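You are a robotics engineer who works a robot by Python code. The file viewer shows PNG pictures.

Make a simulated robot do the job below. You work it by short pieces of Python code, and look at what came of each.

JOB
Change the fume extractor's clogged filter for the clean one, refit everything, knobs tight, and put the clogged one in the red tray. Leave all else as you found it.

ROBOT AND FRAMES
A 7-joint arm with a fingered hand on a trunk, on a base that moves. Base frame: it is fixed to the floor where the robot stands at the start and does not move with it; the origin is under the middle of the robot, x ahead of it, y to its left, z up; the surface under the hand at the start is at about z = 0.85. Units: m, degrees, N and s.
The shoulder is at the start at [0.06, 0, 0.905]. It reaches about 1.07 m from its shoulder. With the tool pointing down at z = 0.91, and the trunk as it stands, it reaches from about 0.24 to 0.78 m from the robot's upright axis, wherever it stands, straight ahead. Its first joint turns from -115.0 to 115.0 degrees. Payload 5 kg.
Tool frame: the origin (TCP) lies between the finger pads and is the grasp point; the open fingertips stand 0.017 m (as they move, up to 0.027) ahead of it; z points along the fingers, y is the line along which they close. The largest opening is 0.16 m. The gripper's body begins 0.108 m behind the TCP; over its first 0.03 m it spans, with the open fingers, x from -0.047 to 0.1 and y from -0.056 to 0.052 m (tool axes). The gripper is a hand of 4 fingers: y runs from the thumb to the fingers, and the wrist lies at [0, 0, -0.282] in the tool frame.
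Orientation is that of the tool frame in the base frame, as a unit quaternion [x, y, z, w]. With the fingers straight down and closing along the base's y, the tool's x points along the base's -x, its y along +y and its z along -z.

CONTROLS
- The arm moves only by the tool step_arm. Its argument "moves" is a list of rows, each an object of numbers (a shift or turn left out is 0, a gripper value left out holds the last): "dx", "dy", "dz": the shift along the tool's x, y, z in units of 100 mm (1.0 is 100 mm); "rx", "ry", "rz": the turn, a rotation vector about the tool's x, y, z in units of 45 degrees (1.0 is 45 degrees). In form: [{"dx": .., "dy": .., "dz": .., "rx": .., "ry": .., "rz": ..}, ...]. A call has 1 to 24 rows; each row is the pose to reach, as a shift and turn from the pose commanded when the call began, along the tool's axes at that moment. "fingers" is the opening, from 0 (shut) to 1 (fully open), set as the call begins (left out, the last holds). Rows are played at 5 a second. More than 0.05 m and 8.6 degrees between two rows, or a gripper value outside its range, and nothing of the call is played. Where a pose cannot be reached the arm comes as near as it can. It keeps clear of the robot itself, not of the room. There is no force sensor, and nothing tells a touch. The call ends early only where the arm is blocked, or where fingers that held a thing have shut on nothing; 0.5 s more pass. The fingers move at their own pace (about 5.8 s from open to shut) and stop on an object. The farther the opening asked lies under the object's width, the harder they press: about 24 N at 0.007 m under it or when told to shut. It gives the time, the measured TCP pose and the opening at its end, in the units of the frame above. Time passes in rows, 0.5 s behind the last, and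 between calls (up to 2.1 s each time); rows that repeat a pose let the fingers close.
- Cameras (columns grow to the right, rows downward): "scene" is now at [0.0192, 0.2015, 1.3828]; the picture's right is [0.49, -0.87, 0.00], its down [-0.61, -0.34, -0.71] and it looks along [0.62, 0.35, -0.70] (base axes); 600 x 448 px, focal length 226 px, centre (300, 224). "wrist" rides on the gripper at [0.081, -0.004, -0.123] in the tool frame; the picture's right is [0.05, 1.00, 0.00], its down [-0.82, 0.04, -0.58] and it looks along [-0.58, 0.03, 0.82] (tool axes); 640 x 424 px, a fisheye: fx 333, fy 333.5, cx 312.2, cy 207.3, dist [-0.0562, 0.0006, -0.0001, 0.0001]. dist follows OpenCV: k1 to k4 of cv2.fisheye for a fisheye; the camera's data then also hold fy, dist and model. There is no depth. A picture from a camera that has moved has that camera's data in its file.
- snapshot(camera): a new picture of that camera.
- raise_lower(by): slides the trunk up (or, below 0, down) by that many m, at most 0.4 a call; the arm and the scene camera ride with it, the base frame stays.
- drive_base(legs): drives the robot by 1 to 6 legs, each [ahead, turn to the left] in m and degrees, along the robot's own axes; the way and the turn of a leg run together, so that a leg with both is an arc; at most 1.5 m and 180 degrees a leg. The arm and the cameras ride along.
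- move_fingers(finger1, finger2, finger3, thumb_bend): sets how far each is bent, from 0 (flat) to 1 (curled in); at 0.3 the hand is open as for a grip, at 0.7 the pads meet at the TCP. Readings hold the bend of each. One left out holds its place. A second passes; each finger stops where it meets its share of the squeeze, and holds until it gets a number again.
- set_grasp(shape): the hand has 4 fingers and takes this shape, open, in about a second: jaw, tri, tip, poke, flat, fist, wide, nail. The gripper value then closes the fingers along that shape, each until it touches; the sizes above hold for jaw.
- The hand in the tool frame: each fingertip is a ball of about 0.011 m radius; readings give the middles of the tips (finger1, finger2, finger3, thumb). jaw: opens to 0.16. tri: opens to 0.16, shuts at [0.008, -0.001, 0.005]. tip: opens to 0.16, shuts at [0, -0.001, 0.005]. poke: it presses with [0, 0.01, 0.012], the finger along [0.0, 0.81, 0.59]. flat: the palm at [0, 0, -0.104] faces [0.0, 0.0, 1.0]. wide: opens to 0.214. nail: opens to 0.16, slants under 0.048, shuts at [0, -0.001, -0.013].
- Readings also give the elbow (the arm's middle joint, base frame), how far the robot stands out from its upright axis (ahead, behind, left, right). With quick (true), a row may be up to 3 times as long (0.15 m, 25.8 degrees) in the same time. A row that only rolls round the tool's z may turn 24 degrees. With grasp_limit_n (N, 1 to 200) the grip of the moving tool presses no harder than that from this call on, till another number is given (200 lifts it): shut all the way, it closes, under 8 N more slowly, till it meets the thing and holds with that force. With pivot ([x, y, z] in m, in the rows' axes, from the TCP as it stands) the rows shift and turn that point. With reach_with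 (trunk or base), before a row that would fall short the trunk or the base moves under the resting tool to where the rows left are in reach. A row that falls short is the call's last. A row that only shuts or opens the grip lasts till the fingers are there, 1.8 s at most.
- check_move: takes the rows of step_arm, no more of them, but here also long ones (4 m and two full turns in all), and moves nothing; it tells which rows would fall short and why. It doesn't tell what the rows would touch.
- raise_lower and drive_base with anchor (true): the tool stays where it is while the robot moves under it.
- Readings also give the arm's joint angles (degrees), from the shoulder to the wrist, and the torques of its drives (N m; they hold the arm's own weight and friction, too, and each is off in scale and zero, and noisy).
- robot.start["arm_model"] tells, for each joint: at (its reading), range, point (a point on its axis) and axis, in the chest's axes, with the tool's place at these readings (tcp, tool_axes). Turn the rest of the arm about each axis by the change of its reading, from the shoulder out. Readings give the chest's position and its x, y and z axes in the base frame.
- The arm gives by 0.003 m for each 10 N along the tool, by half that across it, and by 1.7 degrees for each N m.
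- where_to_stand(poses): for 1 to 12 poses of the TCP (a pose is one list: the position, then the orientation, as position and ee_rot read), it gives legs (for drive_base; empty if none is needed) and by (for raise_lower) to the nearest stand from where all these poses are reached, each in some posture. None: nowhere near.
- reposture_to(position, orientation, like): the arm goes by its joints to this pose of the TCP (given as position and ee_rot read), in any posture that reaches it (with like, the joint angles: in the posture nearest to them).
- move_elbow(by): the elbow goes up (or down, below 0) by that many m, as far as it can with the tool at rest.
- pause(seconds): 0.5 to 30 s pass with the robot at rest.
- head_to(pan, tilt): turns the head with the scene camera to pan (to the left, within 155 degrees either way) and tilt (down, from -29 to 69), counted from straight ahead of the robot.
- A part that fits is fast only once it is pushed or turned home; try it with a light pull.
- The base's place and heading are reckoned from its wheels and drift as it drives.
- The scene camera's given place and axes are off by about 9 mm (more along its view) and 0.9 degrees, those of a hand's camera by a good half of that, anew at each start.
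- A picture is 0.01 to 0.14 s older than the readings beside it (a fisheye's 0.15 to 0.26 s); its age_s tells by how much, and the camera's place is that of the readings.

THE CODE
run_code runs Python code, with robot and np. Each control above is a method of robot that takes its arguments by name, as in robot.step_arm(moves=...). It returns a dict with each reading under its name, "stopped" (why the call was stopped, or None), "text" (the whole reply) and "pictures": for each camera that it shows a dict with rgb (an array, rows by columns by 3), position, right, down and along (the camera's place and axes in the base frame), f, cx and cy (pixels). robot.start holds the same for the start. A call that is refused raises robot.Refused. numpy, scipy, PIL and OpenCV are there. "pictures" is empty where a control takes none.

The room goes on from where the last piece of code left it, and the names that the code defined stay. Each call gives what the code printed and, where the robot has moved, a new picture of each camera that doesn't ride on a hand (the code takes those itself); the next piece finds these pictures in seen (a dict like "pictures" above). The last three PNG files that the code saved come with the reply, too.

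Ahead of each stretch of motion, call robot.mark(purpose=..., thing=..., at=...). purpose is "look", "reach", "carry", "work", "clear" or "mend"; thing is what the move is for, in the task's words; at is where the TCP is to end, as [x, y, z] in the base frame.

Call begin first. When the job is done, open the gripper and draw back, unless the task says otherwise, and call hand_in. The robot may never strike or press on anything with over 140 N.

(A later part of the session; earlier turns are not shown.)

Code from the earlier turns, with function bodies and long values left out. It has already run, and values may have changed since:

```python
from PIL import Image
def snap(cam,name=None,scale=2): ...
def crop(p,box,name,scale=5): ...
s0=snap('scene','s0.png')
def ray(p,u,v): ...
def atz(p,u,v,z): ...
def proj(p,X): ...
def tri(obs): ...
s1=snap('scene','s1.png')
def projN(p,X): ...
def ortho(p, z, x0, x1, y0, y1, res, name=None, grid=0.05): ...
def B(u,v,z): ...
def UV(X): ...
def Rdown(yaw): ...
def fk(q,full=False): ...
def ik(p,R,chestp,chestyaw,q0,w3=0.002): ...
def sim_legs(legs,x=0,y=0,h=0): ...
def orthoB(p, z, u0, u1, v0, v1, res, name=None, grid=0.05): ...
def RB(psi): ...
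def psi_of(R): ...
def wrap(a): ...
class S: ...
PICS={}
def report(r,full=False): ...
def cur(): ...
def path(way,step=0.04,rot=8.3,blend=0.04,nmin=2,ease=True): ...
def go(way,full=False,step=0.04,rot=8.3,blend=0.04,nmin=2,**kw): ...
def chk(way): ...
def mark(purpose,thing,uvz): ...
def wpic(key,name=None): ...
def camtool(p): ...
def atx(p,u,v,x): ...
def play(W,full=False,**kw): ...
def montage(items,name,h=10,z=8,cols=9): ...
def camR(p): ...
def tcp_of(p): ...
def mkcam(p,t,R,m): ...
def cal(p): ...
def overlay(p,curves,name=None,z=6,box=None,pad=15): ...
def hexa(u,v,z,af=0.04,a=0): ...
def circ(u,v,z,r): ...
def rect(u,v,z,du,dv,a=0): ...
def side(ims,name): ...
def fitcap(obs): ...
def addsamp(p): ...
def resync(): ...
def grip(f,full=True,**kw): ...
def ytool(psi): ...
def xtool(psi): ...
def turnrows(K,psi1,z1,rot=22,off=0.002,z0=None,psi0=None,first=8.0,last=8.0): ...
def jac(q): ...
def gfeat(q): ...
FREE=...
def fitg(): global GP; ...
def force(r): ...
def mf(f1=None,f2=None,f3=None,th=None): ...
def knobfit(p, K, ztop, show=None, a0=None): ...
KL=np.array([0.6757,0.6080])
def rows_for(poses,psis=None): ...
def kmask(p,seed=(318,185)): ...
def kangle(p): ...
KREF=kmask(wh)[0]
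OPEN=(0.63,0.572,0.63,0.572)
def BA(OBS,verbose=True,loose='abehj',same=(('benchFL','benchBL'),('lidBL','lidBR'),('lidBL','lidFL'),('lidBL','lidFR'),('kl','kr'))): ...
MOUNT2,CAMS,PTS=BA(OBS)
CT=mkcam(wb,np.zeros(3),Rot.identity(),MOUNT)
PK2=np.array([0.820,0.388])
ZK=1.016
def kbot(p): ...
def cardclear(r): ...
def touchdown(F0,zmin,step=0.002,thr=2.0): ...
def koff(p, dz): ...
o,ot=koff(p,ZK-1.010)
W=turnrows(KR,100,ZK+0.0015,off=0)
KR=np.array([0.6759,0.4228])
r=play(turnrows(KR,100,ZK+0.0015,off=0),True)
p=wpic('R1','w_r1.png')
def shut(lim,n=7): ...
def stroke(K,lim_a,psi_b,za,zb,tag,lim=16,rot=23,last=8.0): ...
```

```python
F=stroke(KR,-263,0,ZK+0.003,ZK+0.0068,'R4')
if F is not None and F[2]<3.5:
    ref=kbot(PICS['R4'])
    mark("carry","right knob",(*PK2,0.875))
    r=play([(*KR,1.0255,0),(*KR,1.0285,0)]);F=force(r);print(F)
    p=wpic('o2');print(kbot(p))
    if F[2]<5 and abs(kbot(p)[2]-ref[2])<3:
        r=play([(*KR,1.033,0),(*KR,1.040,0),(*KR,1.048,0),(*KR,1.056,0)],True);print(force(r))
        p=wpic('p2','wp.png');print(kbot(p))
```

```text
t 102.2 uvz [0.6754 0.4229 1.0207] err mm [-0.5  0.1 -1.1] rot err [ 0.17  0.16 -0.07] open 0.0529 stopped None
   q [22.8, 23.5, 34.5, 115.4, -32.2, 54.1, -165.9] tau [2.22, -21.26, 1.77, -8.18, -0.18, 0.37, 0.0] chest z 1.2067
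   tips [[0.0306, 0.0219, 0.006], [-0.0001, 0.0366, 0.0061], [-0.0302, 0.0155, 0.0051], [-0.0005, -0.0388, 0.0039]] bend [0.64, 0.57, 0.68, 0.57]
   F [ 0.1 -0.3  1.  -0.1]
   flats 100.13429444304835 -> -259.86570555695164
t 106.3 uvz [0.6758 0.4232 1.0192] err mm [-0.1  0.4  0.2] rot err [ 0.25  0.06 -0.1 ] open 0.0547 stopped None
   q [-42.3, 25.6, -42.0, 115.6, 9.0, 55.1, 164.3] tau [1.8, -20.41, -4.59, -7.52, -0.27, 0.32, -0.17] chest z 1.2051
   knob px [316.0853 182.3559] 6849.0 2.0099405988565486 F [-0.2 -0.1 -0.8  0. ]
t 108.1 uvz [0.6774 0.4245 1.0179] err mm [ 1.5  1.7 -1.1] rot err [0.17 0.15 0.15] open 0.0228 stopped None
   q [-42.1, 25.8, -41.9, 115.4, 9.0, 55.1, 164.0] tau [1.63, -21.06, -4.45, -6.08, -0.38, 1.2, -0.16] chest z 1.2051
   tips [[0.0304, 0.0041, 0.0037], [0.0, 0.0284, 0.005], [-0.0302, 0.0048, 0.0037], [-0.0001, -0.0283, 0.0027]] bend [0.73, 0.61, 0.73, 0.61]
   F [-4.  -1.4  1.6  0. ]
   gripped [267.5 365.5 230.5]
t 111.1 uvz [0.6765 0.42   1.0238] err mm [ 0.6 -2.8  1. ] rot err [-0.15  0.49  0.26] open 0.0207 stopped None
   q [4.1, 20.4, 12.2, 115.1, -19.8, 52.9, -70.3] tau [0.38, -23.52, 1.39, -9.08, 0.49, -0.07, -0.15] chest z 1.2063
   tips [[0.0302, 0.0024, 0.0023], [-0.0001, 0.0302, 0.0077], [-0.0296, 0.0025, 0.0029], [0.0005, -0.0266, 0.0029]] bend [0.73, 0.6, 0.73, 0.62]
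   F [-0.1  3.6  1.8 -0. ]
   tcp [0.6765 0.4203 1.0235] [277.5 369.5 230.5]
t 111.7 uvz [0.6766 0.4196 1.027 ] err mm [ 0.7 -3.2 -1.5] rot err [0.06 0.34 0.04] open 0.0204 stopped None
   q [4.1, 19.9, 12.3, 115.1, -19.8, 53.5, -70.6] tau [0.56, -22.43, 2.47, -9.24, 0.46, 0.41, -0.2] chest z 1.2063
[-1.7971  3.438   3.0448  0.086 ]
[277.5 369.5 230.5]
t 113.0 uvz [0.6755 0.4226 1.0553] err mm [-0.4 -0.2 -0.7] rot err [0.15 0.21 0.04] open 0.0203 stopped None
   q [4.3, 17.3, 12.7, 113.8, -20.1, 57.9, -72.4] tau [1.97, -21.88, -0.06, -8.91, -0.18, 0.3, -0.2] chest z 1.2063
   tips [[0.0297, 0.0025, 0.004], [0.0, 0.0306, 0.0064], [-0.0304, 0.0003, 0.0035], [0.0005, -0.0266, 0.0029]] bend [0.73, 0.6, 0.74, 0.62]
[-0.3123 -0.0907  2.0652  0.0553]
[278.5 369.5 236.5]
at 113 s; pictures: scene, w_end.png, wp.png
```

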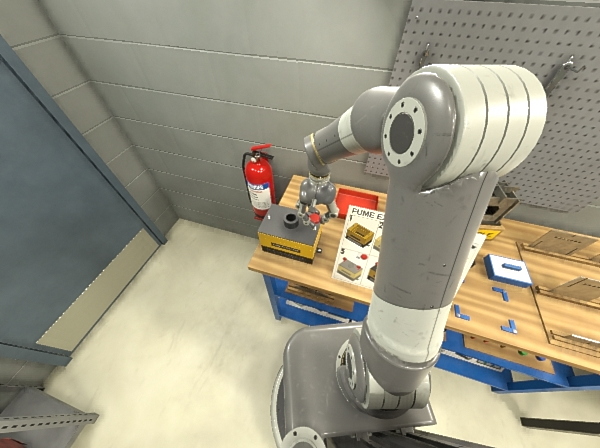

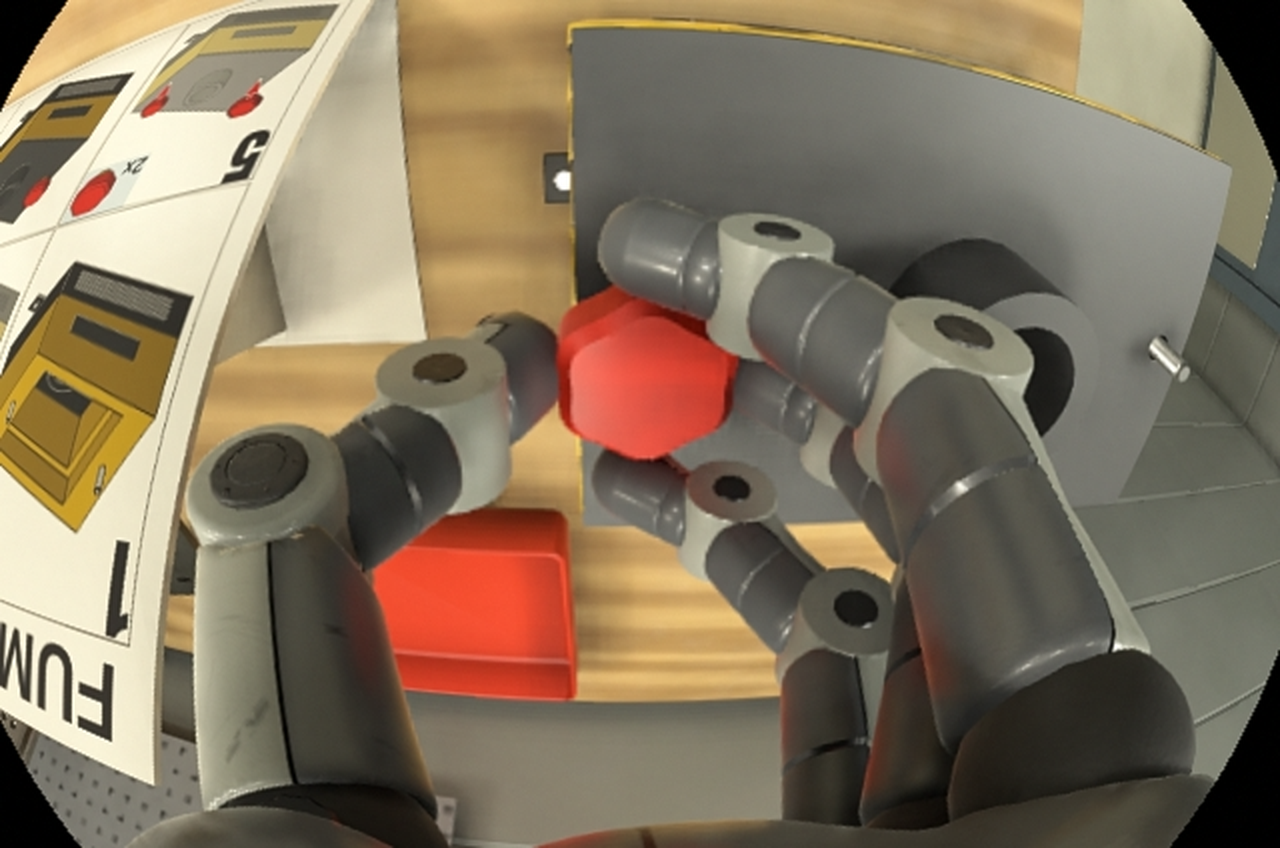

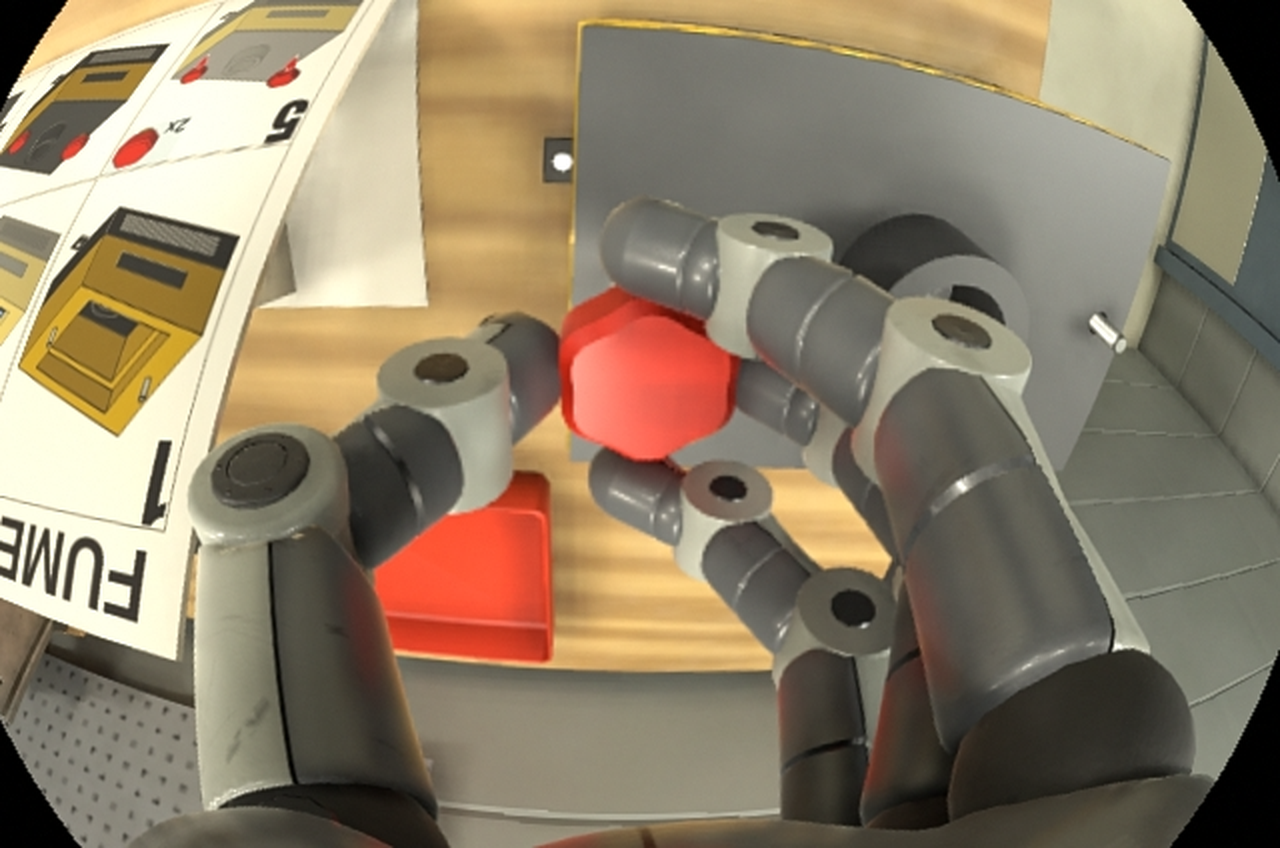

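```python
X,e=tri([(cal(PICS['s']),550,124),(cal(PICS['p2']),274.5,255.5),(CAMS['2'],163.5,104)]);print('tray rim FL',UV(X),e)
print('tray foot FL',UV(atz(cal(PICS['s']),509,92,0.85)))
if UV(X)[0]>0.868:
    PK2=np.array([0.815,0.386])
    W=list(path([(0.70,0.428,1.07,-30),(0.80,0.415,1.07,-160),(*PK2,1.02,-180),(*PK2,0.893,-180)],step=0.03,rot=20,blend=0.03))+[(*PK2,0.884,-180),(*PK2,0.878,-180)]
    r=play(W,True,quick=True);F0=force(r);print(F0,cardclear(r));FREE.append(r)
    r=play([(*PK2,0.8755,-180),(*PK2,0.8735,-180)]);d=force(r)-F0;print(d)
    ok=d[2]<-2 or touchdown(F0,0.868,0.0015)
    p=wpic('q2','wq.png');print(ok,cur(),kbot(p))
```

```text
tray rim FL [0.8755 0.3892 0.8898] [0.002742831427872523, 0.0013968972779488783, 0.001685308568754532]
tray foot FL [0.8773 0.3835 0.85  ]
t 116.9 uvz [0.8133 0.3855 0.8783] err mm [-1.7 -0.5  0.3] rot err [ 0.11 -0.02  0.4 ] open 0.0187 stopped None
   q [-10.7, 48.3, -18.7, 94.6, 9.4, 47.2, 80.9] tau [2.15, -31.62, -4.67, -7.24, -0.29, 0.1, -0.18] chest z 1.2045
   tips [[0.0297, 0.0025, 0.004], [0.0, 0.0306, 0.0064], [-0.0304, 0.0003, 0.0035], [0.0004, -0.0257, 0.0033]] bend [0.73, 0.6, 0.74, 0.63]
[ 0.706  -0.345  -0.9599  0.0325] 0.11409211241214869
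t 117.5 uvz [0.8149 0.3868 0.8745] err mm [-0.1  0.8  1. ] rot err [ 0.11 -0.02  0.4 ] open 0.0187 stopped None
   q [-10.6, 48.8, -18.5, 94.5, 9.7, 46.7, 81.0] tau [2.22, -30.2, -4.57, -7.04, -0.07, 0.13, -0.17] chest z 1.2045
[ 0.3615  0.4414 -2.3371 -0.0765]
True [   0.815     0.386     0.8735 -180.    ] [280.5 366.5 230.5]
at 118 s; pictures: scene, wq.png
```

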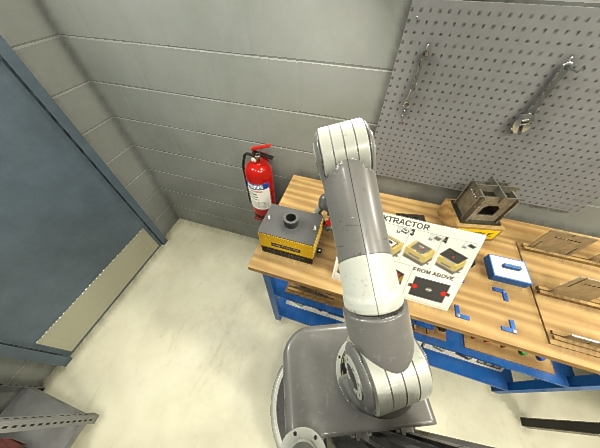

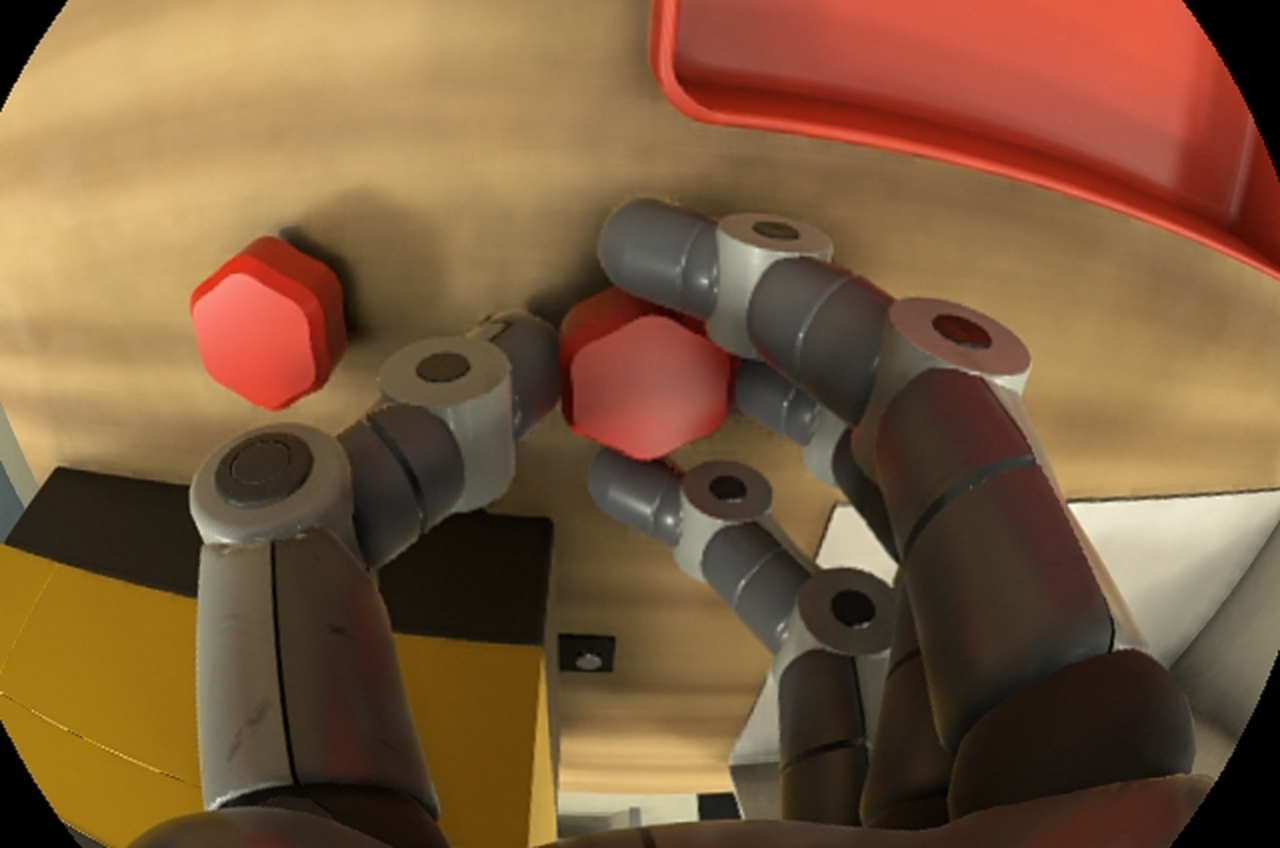

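```python
print('ext gauge',[UV(tri([(s0,196.5,129.5),(s1,214,180),(CAMS['2'],313,242)])[0])],'valve',UV(tri([(s0,200,121),(s1,216,176),(CAMS['2'],304,248)])[0]))
print('ext right edge rays',[UV(atz(CAMS['2'],282,222,z)) for z in(0.85,0.9,0.95)])
mark("clear","right knob",(*PK2,0.93))
r=grip(0.052/0.16)
p=wpic('s2','ws.png')
t=np.array(r['fingertips'])
SP=(KL+KR)/2
if t[1,1]>0.034 and t[3,1]<-0.033 and t[0,1]>0.015 and t[2,1]>0.015:
    r=play([(*PK2,0.885,-180),(0.817,0.390,0.905,-180)]) if False else r
    mark("reach","lid",(*SP,1.014))
    r=go([(0.817,0.388,0.92,-180),(0.82,0.44,1.10,-175),(0.70,0.505,1.10,-115),(*SP,1.07,-90)],True,step=0.035,blend=0.05,fingers=0.052/0.16)
    p=wpic('x','wx.png')
```

```text
ext gauge [array([1.0366, 0.838 , 0.9699])] valve [1.0316 0.8105 1.0074]
ext right edge rays [array([1.0945, 0.7757, 0.85  ]), array([1.0568, 0.7634, 0.9   ]), array([1.0192, 0.7511, 0.95  ])]
t 119.0 uvz [0.8148 0.3868 0.8745] err mm [-0.2  0.8  1. ] rot err [ 0.11 -0.02  0.4 ] open 0.0528 stopped None
   q [-10.6, 48.8, -18.5, 94.5, 9.7, 46.7, 81.0] tau [1.94, -31.15, -4.35, -7.3, -0.26, 0.32, -0.16] chest z 1.2045
   tips [[0.0306, 0.0359, 0.0065], [-0.0002, 0.0372, 0.0067], [-0.0297, 0.0361, 0.0063], [0.0004, -0.0388, 0.0042]] bend [0.57, 0.57, 0.57, 0.57]
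t 123.1 uvz [0.6763 0.5162 1.0698] err mm [ 0.5  0.8 -0.2] rot err [-0.11  0.35  0.24] open 0.0522 stopped None
   q [-19.4, 22.4, -4.6, 103.3, -15.1, 64.1, 18.5] tau [2.84, -24.23, -1.46, -9.48, -0.08, 0.44, -0.12] chest z 1.2045
   tips [[0.0306, 0.0359, 0.0065], [-0.0002, 0.0372, 0.0067], [-0.0304, 0.0374, 0.0062], [0.0004, -0.0388, 0.0042]] bend [0.57, 0.57, 0.57, 0.57]
at 123 s; pictures: scene, ws.png, wx.png
```

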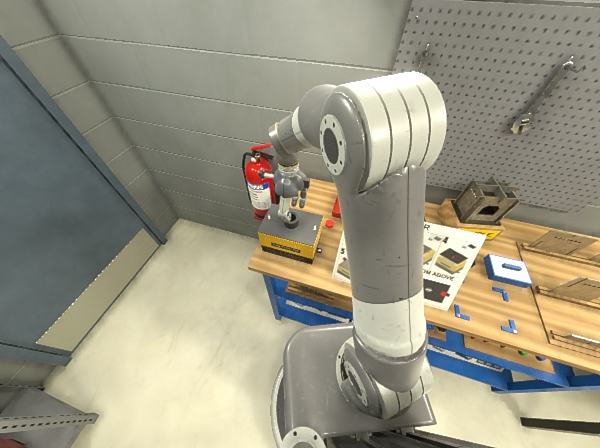

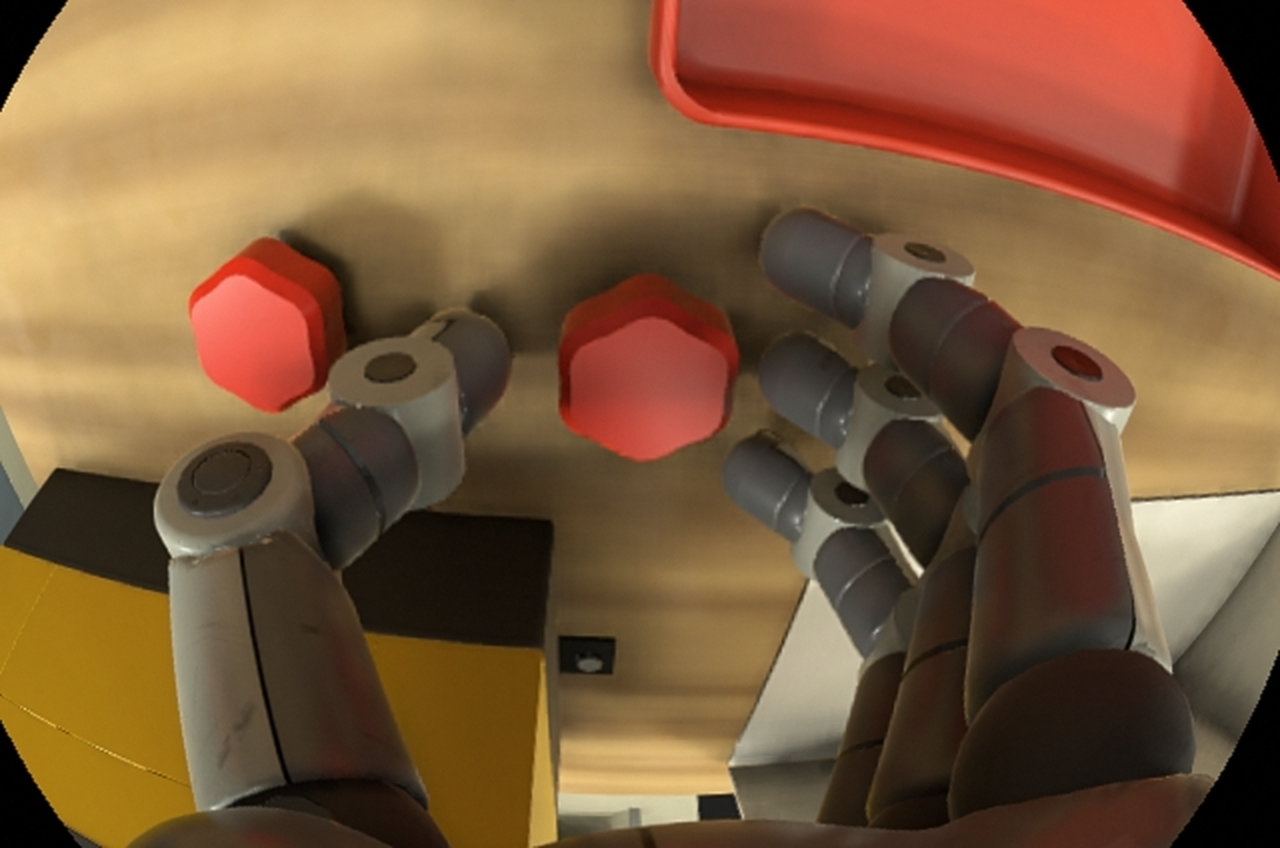

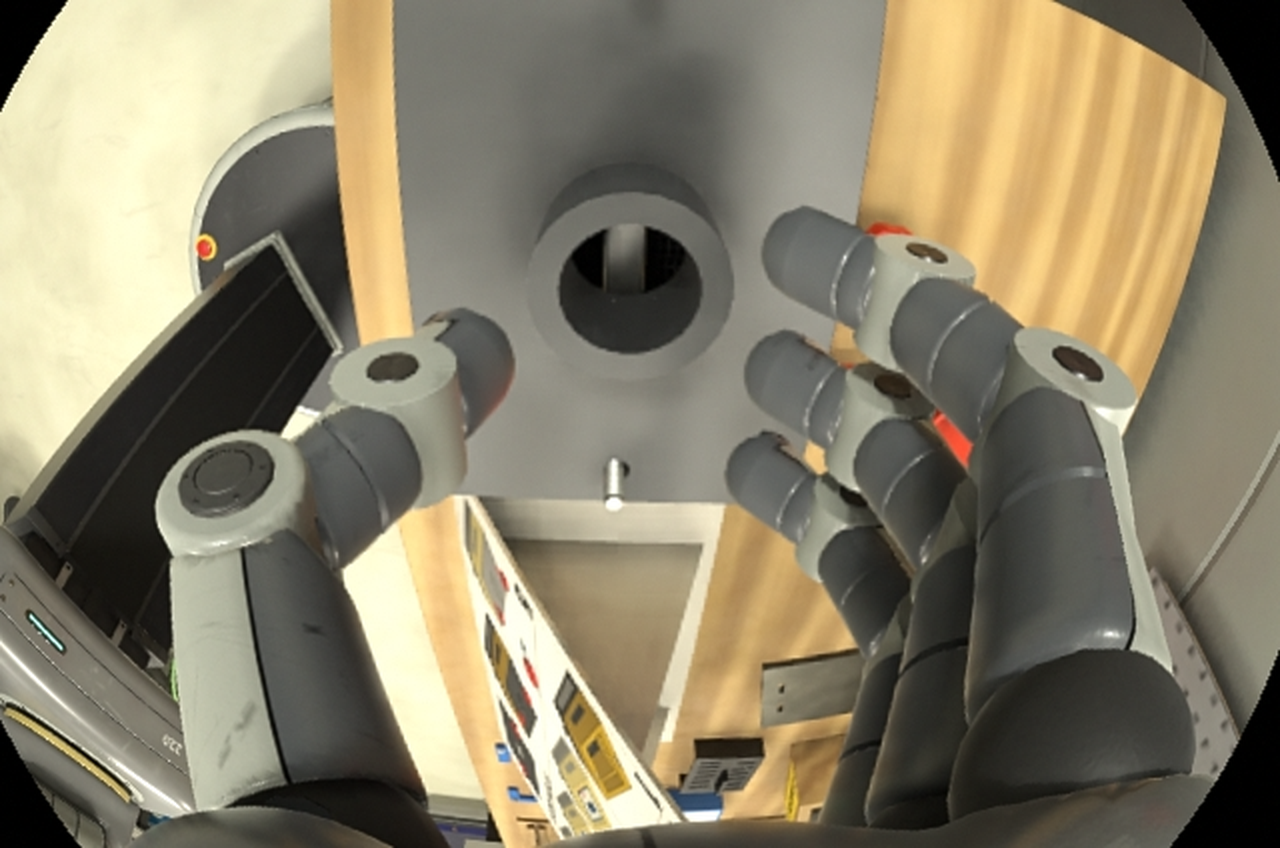

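```python
p=wpic('x');c=cal(p);addsamp(p);FREE.append(S.last)
print('spigot',UV(atz(c,315.2,144,1.0237)),'tcp',UV(tcp_of(p)[0]),SP)
ZL=1.0145
r=play([(*SP,z,-90) for z in(1.067,1.062,1.055,1.047,1.037,1.027,1.019,ZL)],True,fingers=0.076/0.16);print(force(r))
p=wpic('y','wy.png')
overlay(cal(p),[circ(*SP,1.0237,0.029),circ(*SP,0.991,0.029),circ(*KR,0.991,0.005),circ(*KR,1.011,0.003)],'c0.png',z=4)
if np.linalg.norm(force(r)[:3])<3:
    r=shut(20,5)
    p=wpic('z','wz.png')
```

```text
spigot [0.6758 0.518  1.0237] tcp [0.6761 0.5166 1.0692] [0.6758 0.5154]
t 125.0 uvz [0.6755 0.5153 1.0138] err mm [-0.3 -0.1 -0.7] rot err [-0.11  0.35  0.17] open 0.0757 stopped None
   q [-19.1, 26.7, -4.2, 105.9, -12.1, 55.8, 20.8] tau [2.08, -26.41, -1.9, -9.28, -0.22, 0.31, -0.14] chest z 1.2045
   tips [[0.0297, 0.048, 0.0062], [0.0004, 0.0483, 0.0055], [-0.0303, 0.0472, 0.006], [-0.0003, -0.0513, 0.0039]] bend [0.51, 0.51, 0.51, 0.51]
[ 0.1669 -0.3172  2.5287 -0.0252]
t 128.3 uvz [0.6756 0.515  1.0138] err mm [-0.2 -0.4 -0.7] rot err [-0.04  0.25  0.17] open 0.0429 stopped None
   q [-19.2, 26.7, -4.3, 106.0, -12.1, 55.6, 21.0] tau [1.49, -26.37, -1.55, -10.1, -0.08, 0.34, -0.1] chest z 1.2045
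   tips [[0.0302, 0.0234, 0.0052], [0.0004, 0.0375, 0.0057], [-0.0303, 0.021, 0.006], [-0.0001, -0.0387, 0.0037]] bend [0.64, 0.56, 0.65, 0.57]
   F [ 0.   0.6  3.4 -0.1]
at 128 s; pictures: scene, wy.png, c0.png, wz.png
```

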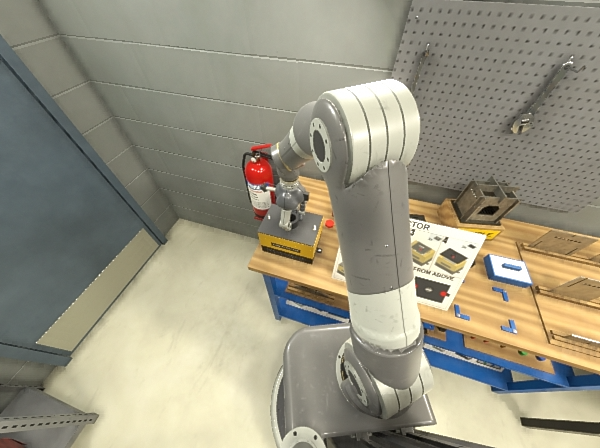

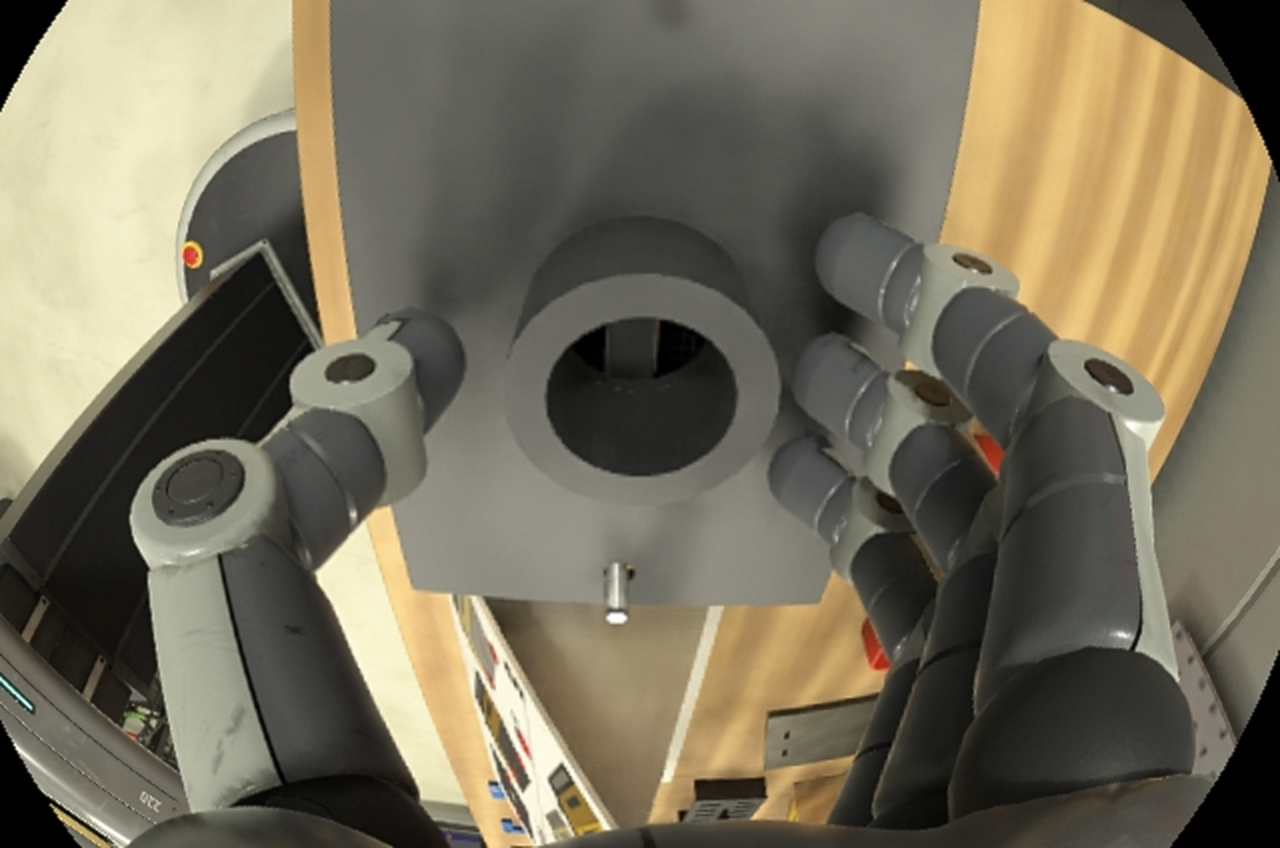

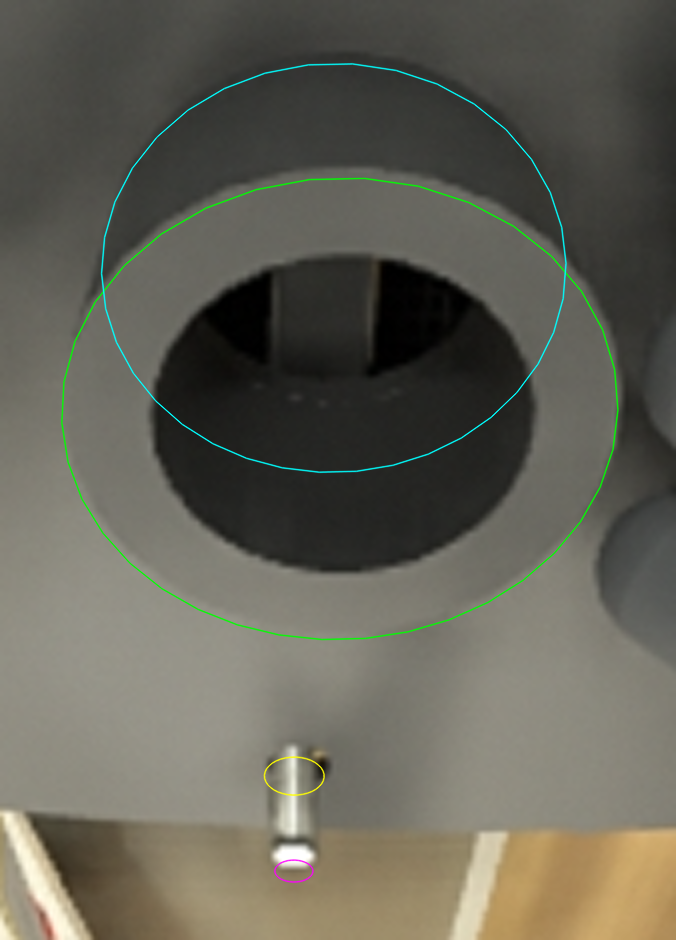

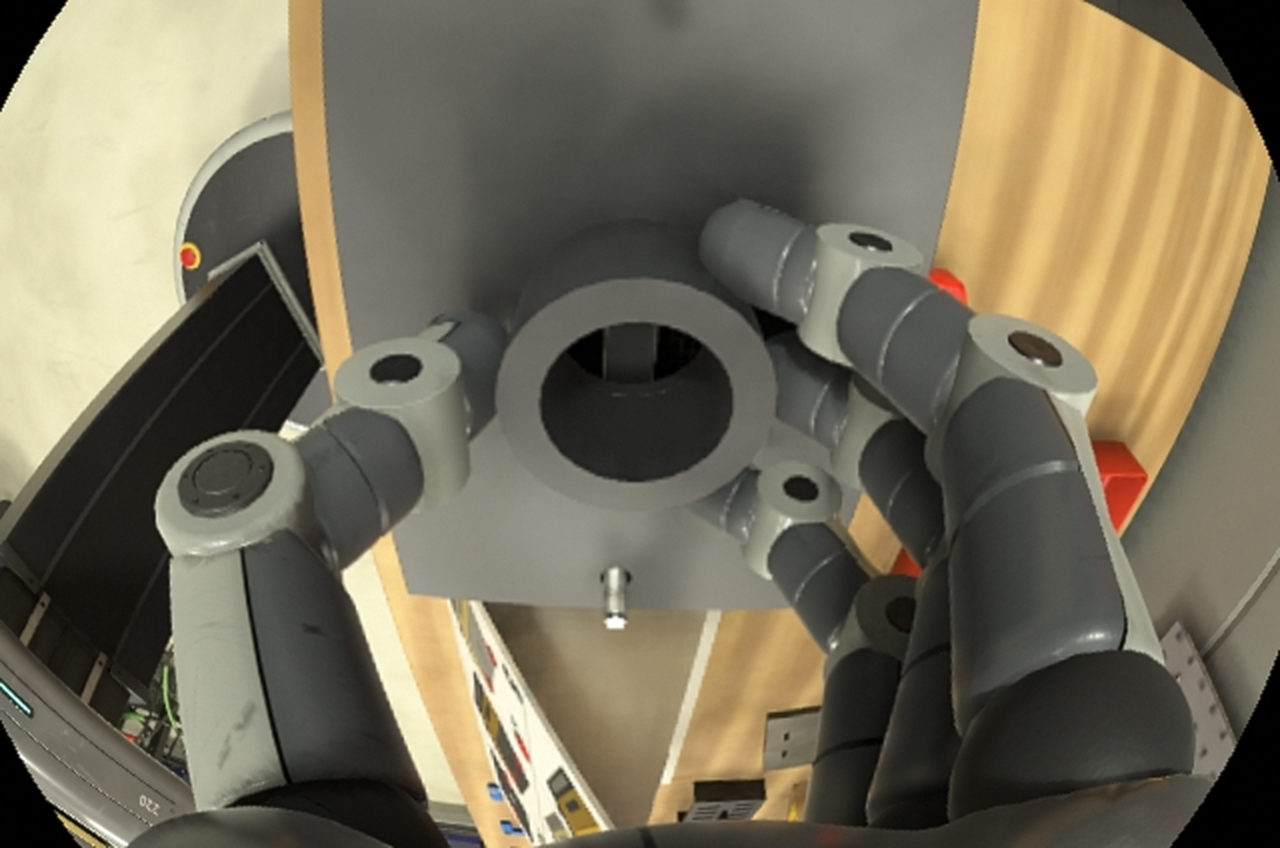

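```python
PL=np.array([0.888,0.610])
mark("carry","lid",(*PL,0.8765))
r=play([(*SP,z,-90) for z in(1.0175,1.022,1.028,1.035,1.043,1.053,1.065,1.075)],True);print(force(r))
p=wpic('A','wA.png')
crop(snap('scene'),(230,150,360,280),'c0.png',7)
```

```text
t 130.4 uvz [0.6765 0.5157 1.0741] err mm [ 0.7  0.3 -0.9] rot err [-0.11  0.35  0.08] open 0.0429 stopped None
   q [-19.4, 22.0, -4.6, 103.1, -15.3, 64.7, 18.5] tau [1.79, -26.52, -1.85, -10.58, -0.28, 0.42, -0.21] chest z 1.2045
   tips [[0.0302, 0.0234, 0.0052], [0.0004, 0.0375, 0.0057], [-0.0303, 0.021, 0.006], [-0.0001, -0.0387, 0.0037]] bend [0.64, 0.56, 0.65, 0.57]
[-0.4452 -0.7689  5.3343  0.0566]
at 130 s; pictures: scene, wA.png, c0.png
```

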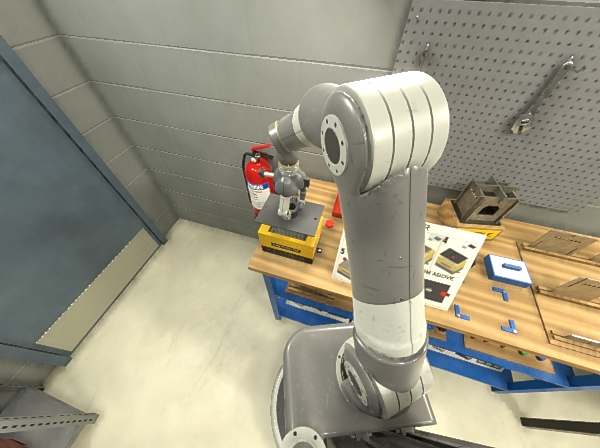

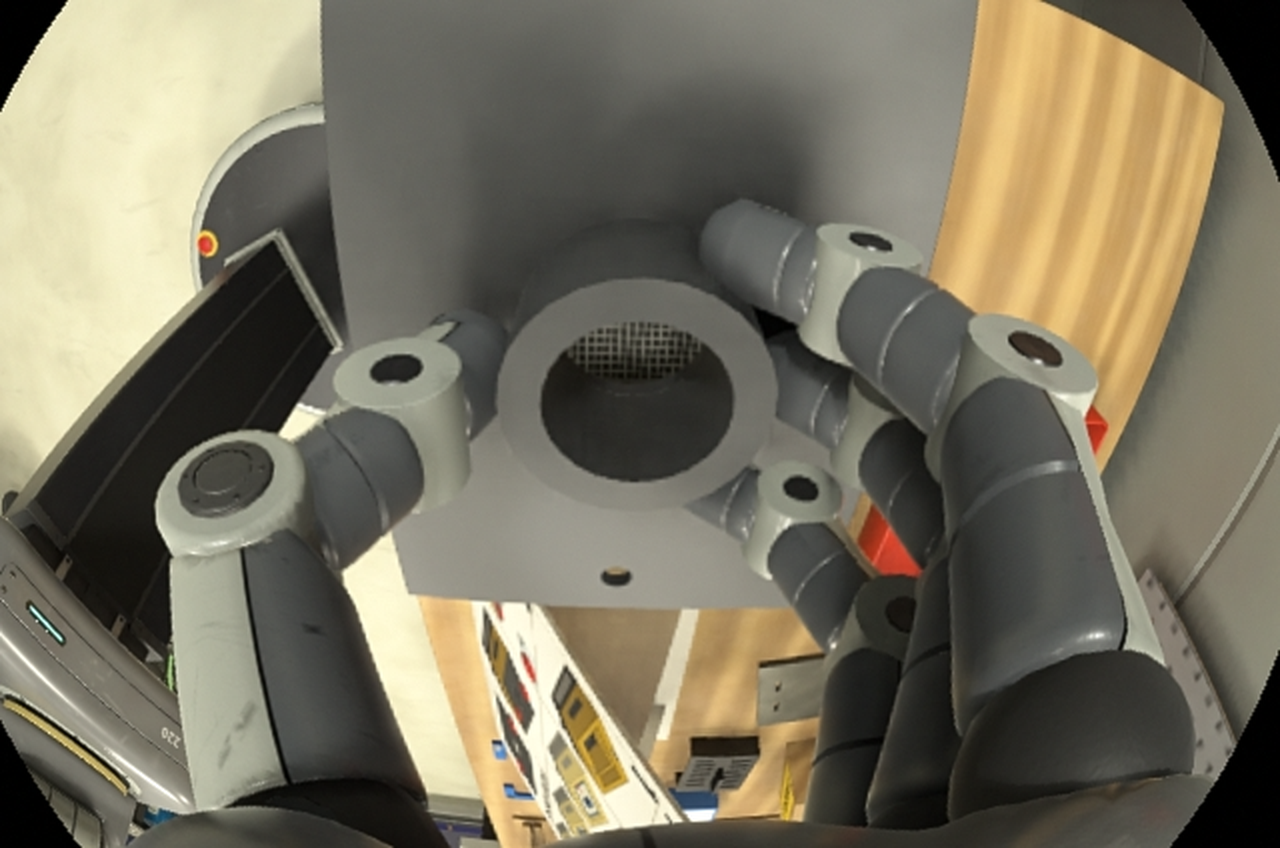

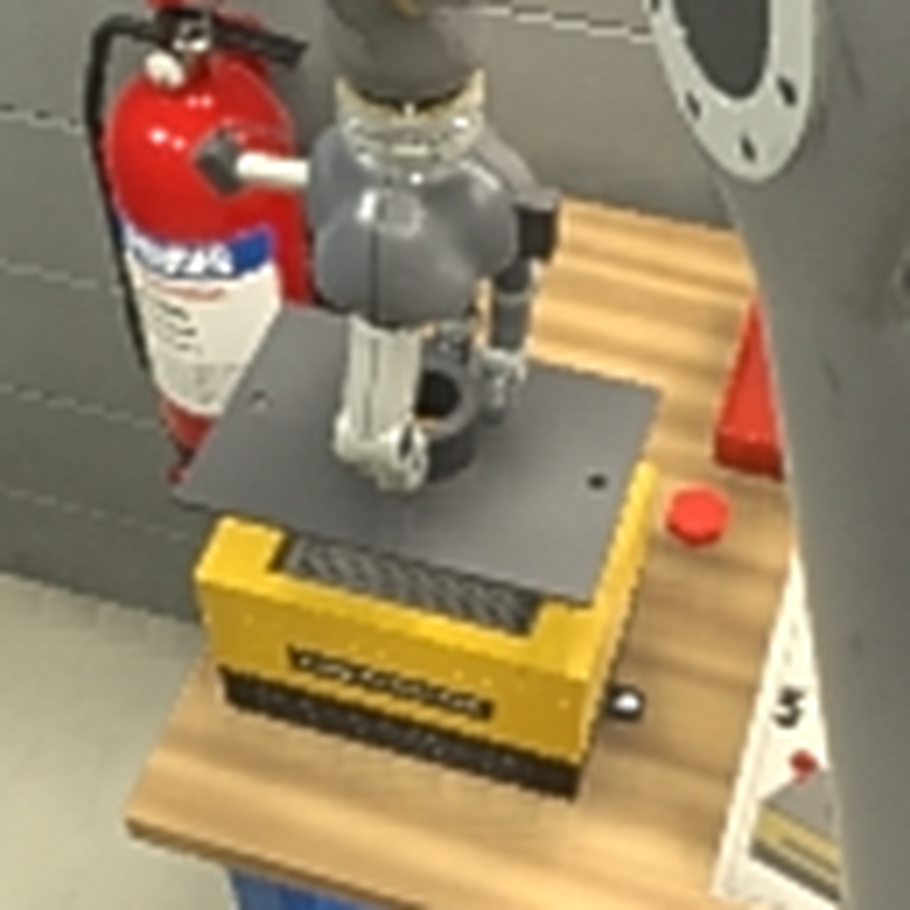

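```python
fitg()
PL=np.array([0.888,0.606])
def chkW(W):
    t=robot.check_move(moves=rows_for([(B(*w[:3]),RB(w[3])) for w in W],[w[3] for w in W]))['text'];print(len(W),t.split('\n')[0]);return t.startswith('every')
W=list(path([(0.76,0.55,1.085,-130),(*PL,1.075,-180),(*PL,0.897,-180)],step=0.036,rot=8.4,blend=0.035))+[(*PL,0.887,-180),(*PL,0.882,-180)]
if chkW(W):
    r=play(W,True);F0=force(r);print(F0)
    r=play([(*PL,0.8785,-180),(*PL,0.8760,-180)]);d=force(r)-F0;print(d)
    ok=d[2]<-2.5 or touchdown(F0,0.870,0.0015,2.5)
    p=wpic('B','wB.png');print(ok,cur())
```

```text
GP [45.7984 27.8804  1.9181 -1.0662 -0.9896  0.2855 -0.2321  0.2961 -0.1474] res [0.4964 0.4856 0.3797 0.3951 0.1053 0.1059 0.0791]
19 every row is in reach
t 134.6 uvz [0.8883 0.6068 0.8821] err mm [0.3 0.8 0.1] rot err [-0.06  0.36  0.04] open 0.0429 stopped None
   q [-18.5, 72.3, -19.9, 44.0, -1.5, 78.7, 93.5] tau [1.23, -41.15, -4.41, -10.45, -0.32, 0.28, -0.1] chest z 1.2045
   tips [[0.0302, 0.0234, 0.0052], [0.0004, 0.0375, 0.0057], [-0.0303, 0.021, 0.006], [-0.0001, -0.0387, 0.0037]] bend [0.64, 0.56, 0.65, 0.57]
[ 0.0352  0.0064  2.5599 -0.0042]
t 135.4 uvz [0.8873 0.6068 0.8788] err mm [-0.7  0.8  2.8] rot err [-0.07  0.25  0.04] open 0.0429 stopped None
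   q [-18.5, 72.6, -19.8, 43.9, -1.4, 78.3, 93.7] tau [0.2, -37.72, -3.97, -8.48, -0.07, 0.29, -0.11] chest z 1.2046
[-0.2563  0.7045 -5.1339  0.004 ]
True [   0.888    0.606    0.876 -180.   ]
at 135 s; pictures: scene, wB.png
```

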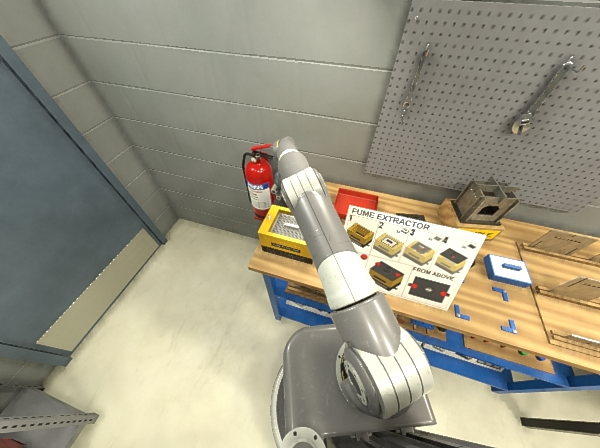

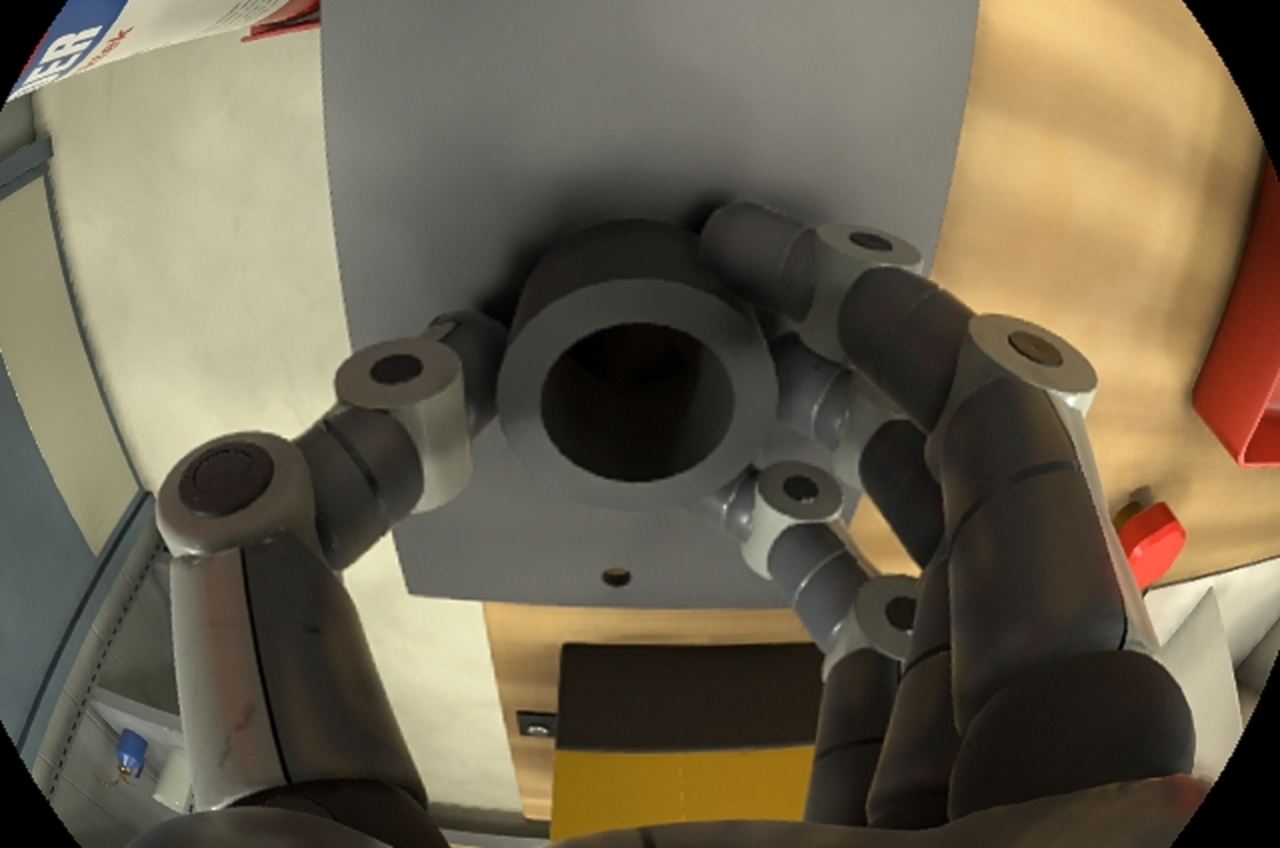

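```python
mark("clear","lid",(*PL,0.95))
r=play([cur()]*3,True,fingers=0.076/0.16)
p=wpic('C')
t=np.array(r['fingertips'])
if t[1,1]>0.044 and t[3,1]<-0.046 and t[0,1]>0.033 and t[2,1]>0.033:
    mark("reach","mesh over the filter",(*SP,0.985))
    r=go([(*PL,1.10,-180),(0.725,0.535,1.115,-150)],step=0.038,blend=0.07)
    p=wpic('D','wD.png')
    r=go([(*SP,1.075,-90)],True,fingers=0.042/0.16)
    p=wpic('E','wE.png')
```

```text
t 137.0 uvz [0.8868 0.6065 0.8757] err mm [-1.2  0.5 -0.3] rot err [-0.09  0.13  0.15] open 0.0764 stopped None
   q [-18.6, 72.4, -19.7, 44.6, -1.1, 77.4, 93.8] tau [2.0, -38.03, -4.28, -9.79, -0.29, 0.29, -0.09] chest z 1.2045
   tips [[0.0296, 0.0486, 0.0061], [0.0006, 0.0489, 0.0057], [-0.0305, 0.0484, 0.0062], [-0.0002, -0.0519, 0.0043]] bend [0.51, 0.51, 0.51, 0.5]
t 139.7 uvz [0.726  0.5358 1.1133] err mm [ 1.   0.8 -1.7] rot err [ 0.23  0.02 -0.01] open 0.0763 stopped None
   q [-28.6, 27.2, -19.3, 90.2, -11.4, 75.7, 68.0] tau [1.9, -26.18, -3.84, -11.06, -0.25, 0.22, -0.16] chest z 1.2045
t 141.9 uvz [0.675  0.5162 1.0744] err mm [-0.8  0.8 -0.6] rot err [0.   0.   0.33] open 0.0418 stopped None
   q [-21.5, 22.0, -7.0, 103.2, -14.3, 64.5, 17.6] tau [1.45, -24.52, -2.39, -9.5, -0.11, 0.3, -0.22] chest z 1.2045
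   tips [[0.0298, 0.0318, 0.0054], [-0.0006, 0.0322, 0.0065], [-0.03, 0.0309, 0.0064], [0.0003, -0.0327, 0.0041]] bend [0.6, 0.59, 0.6, 0.6]
at 142 s; pictures: scene, wD.png, wE.png
```

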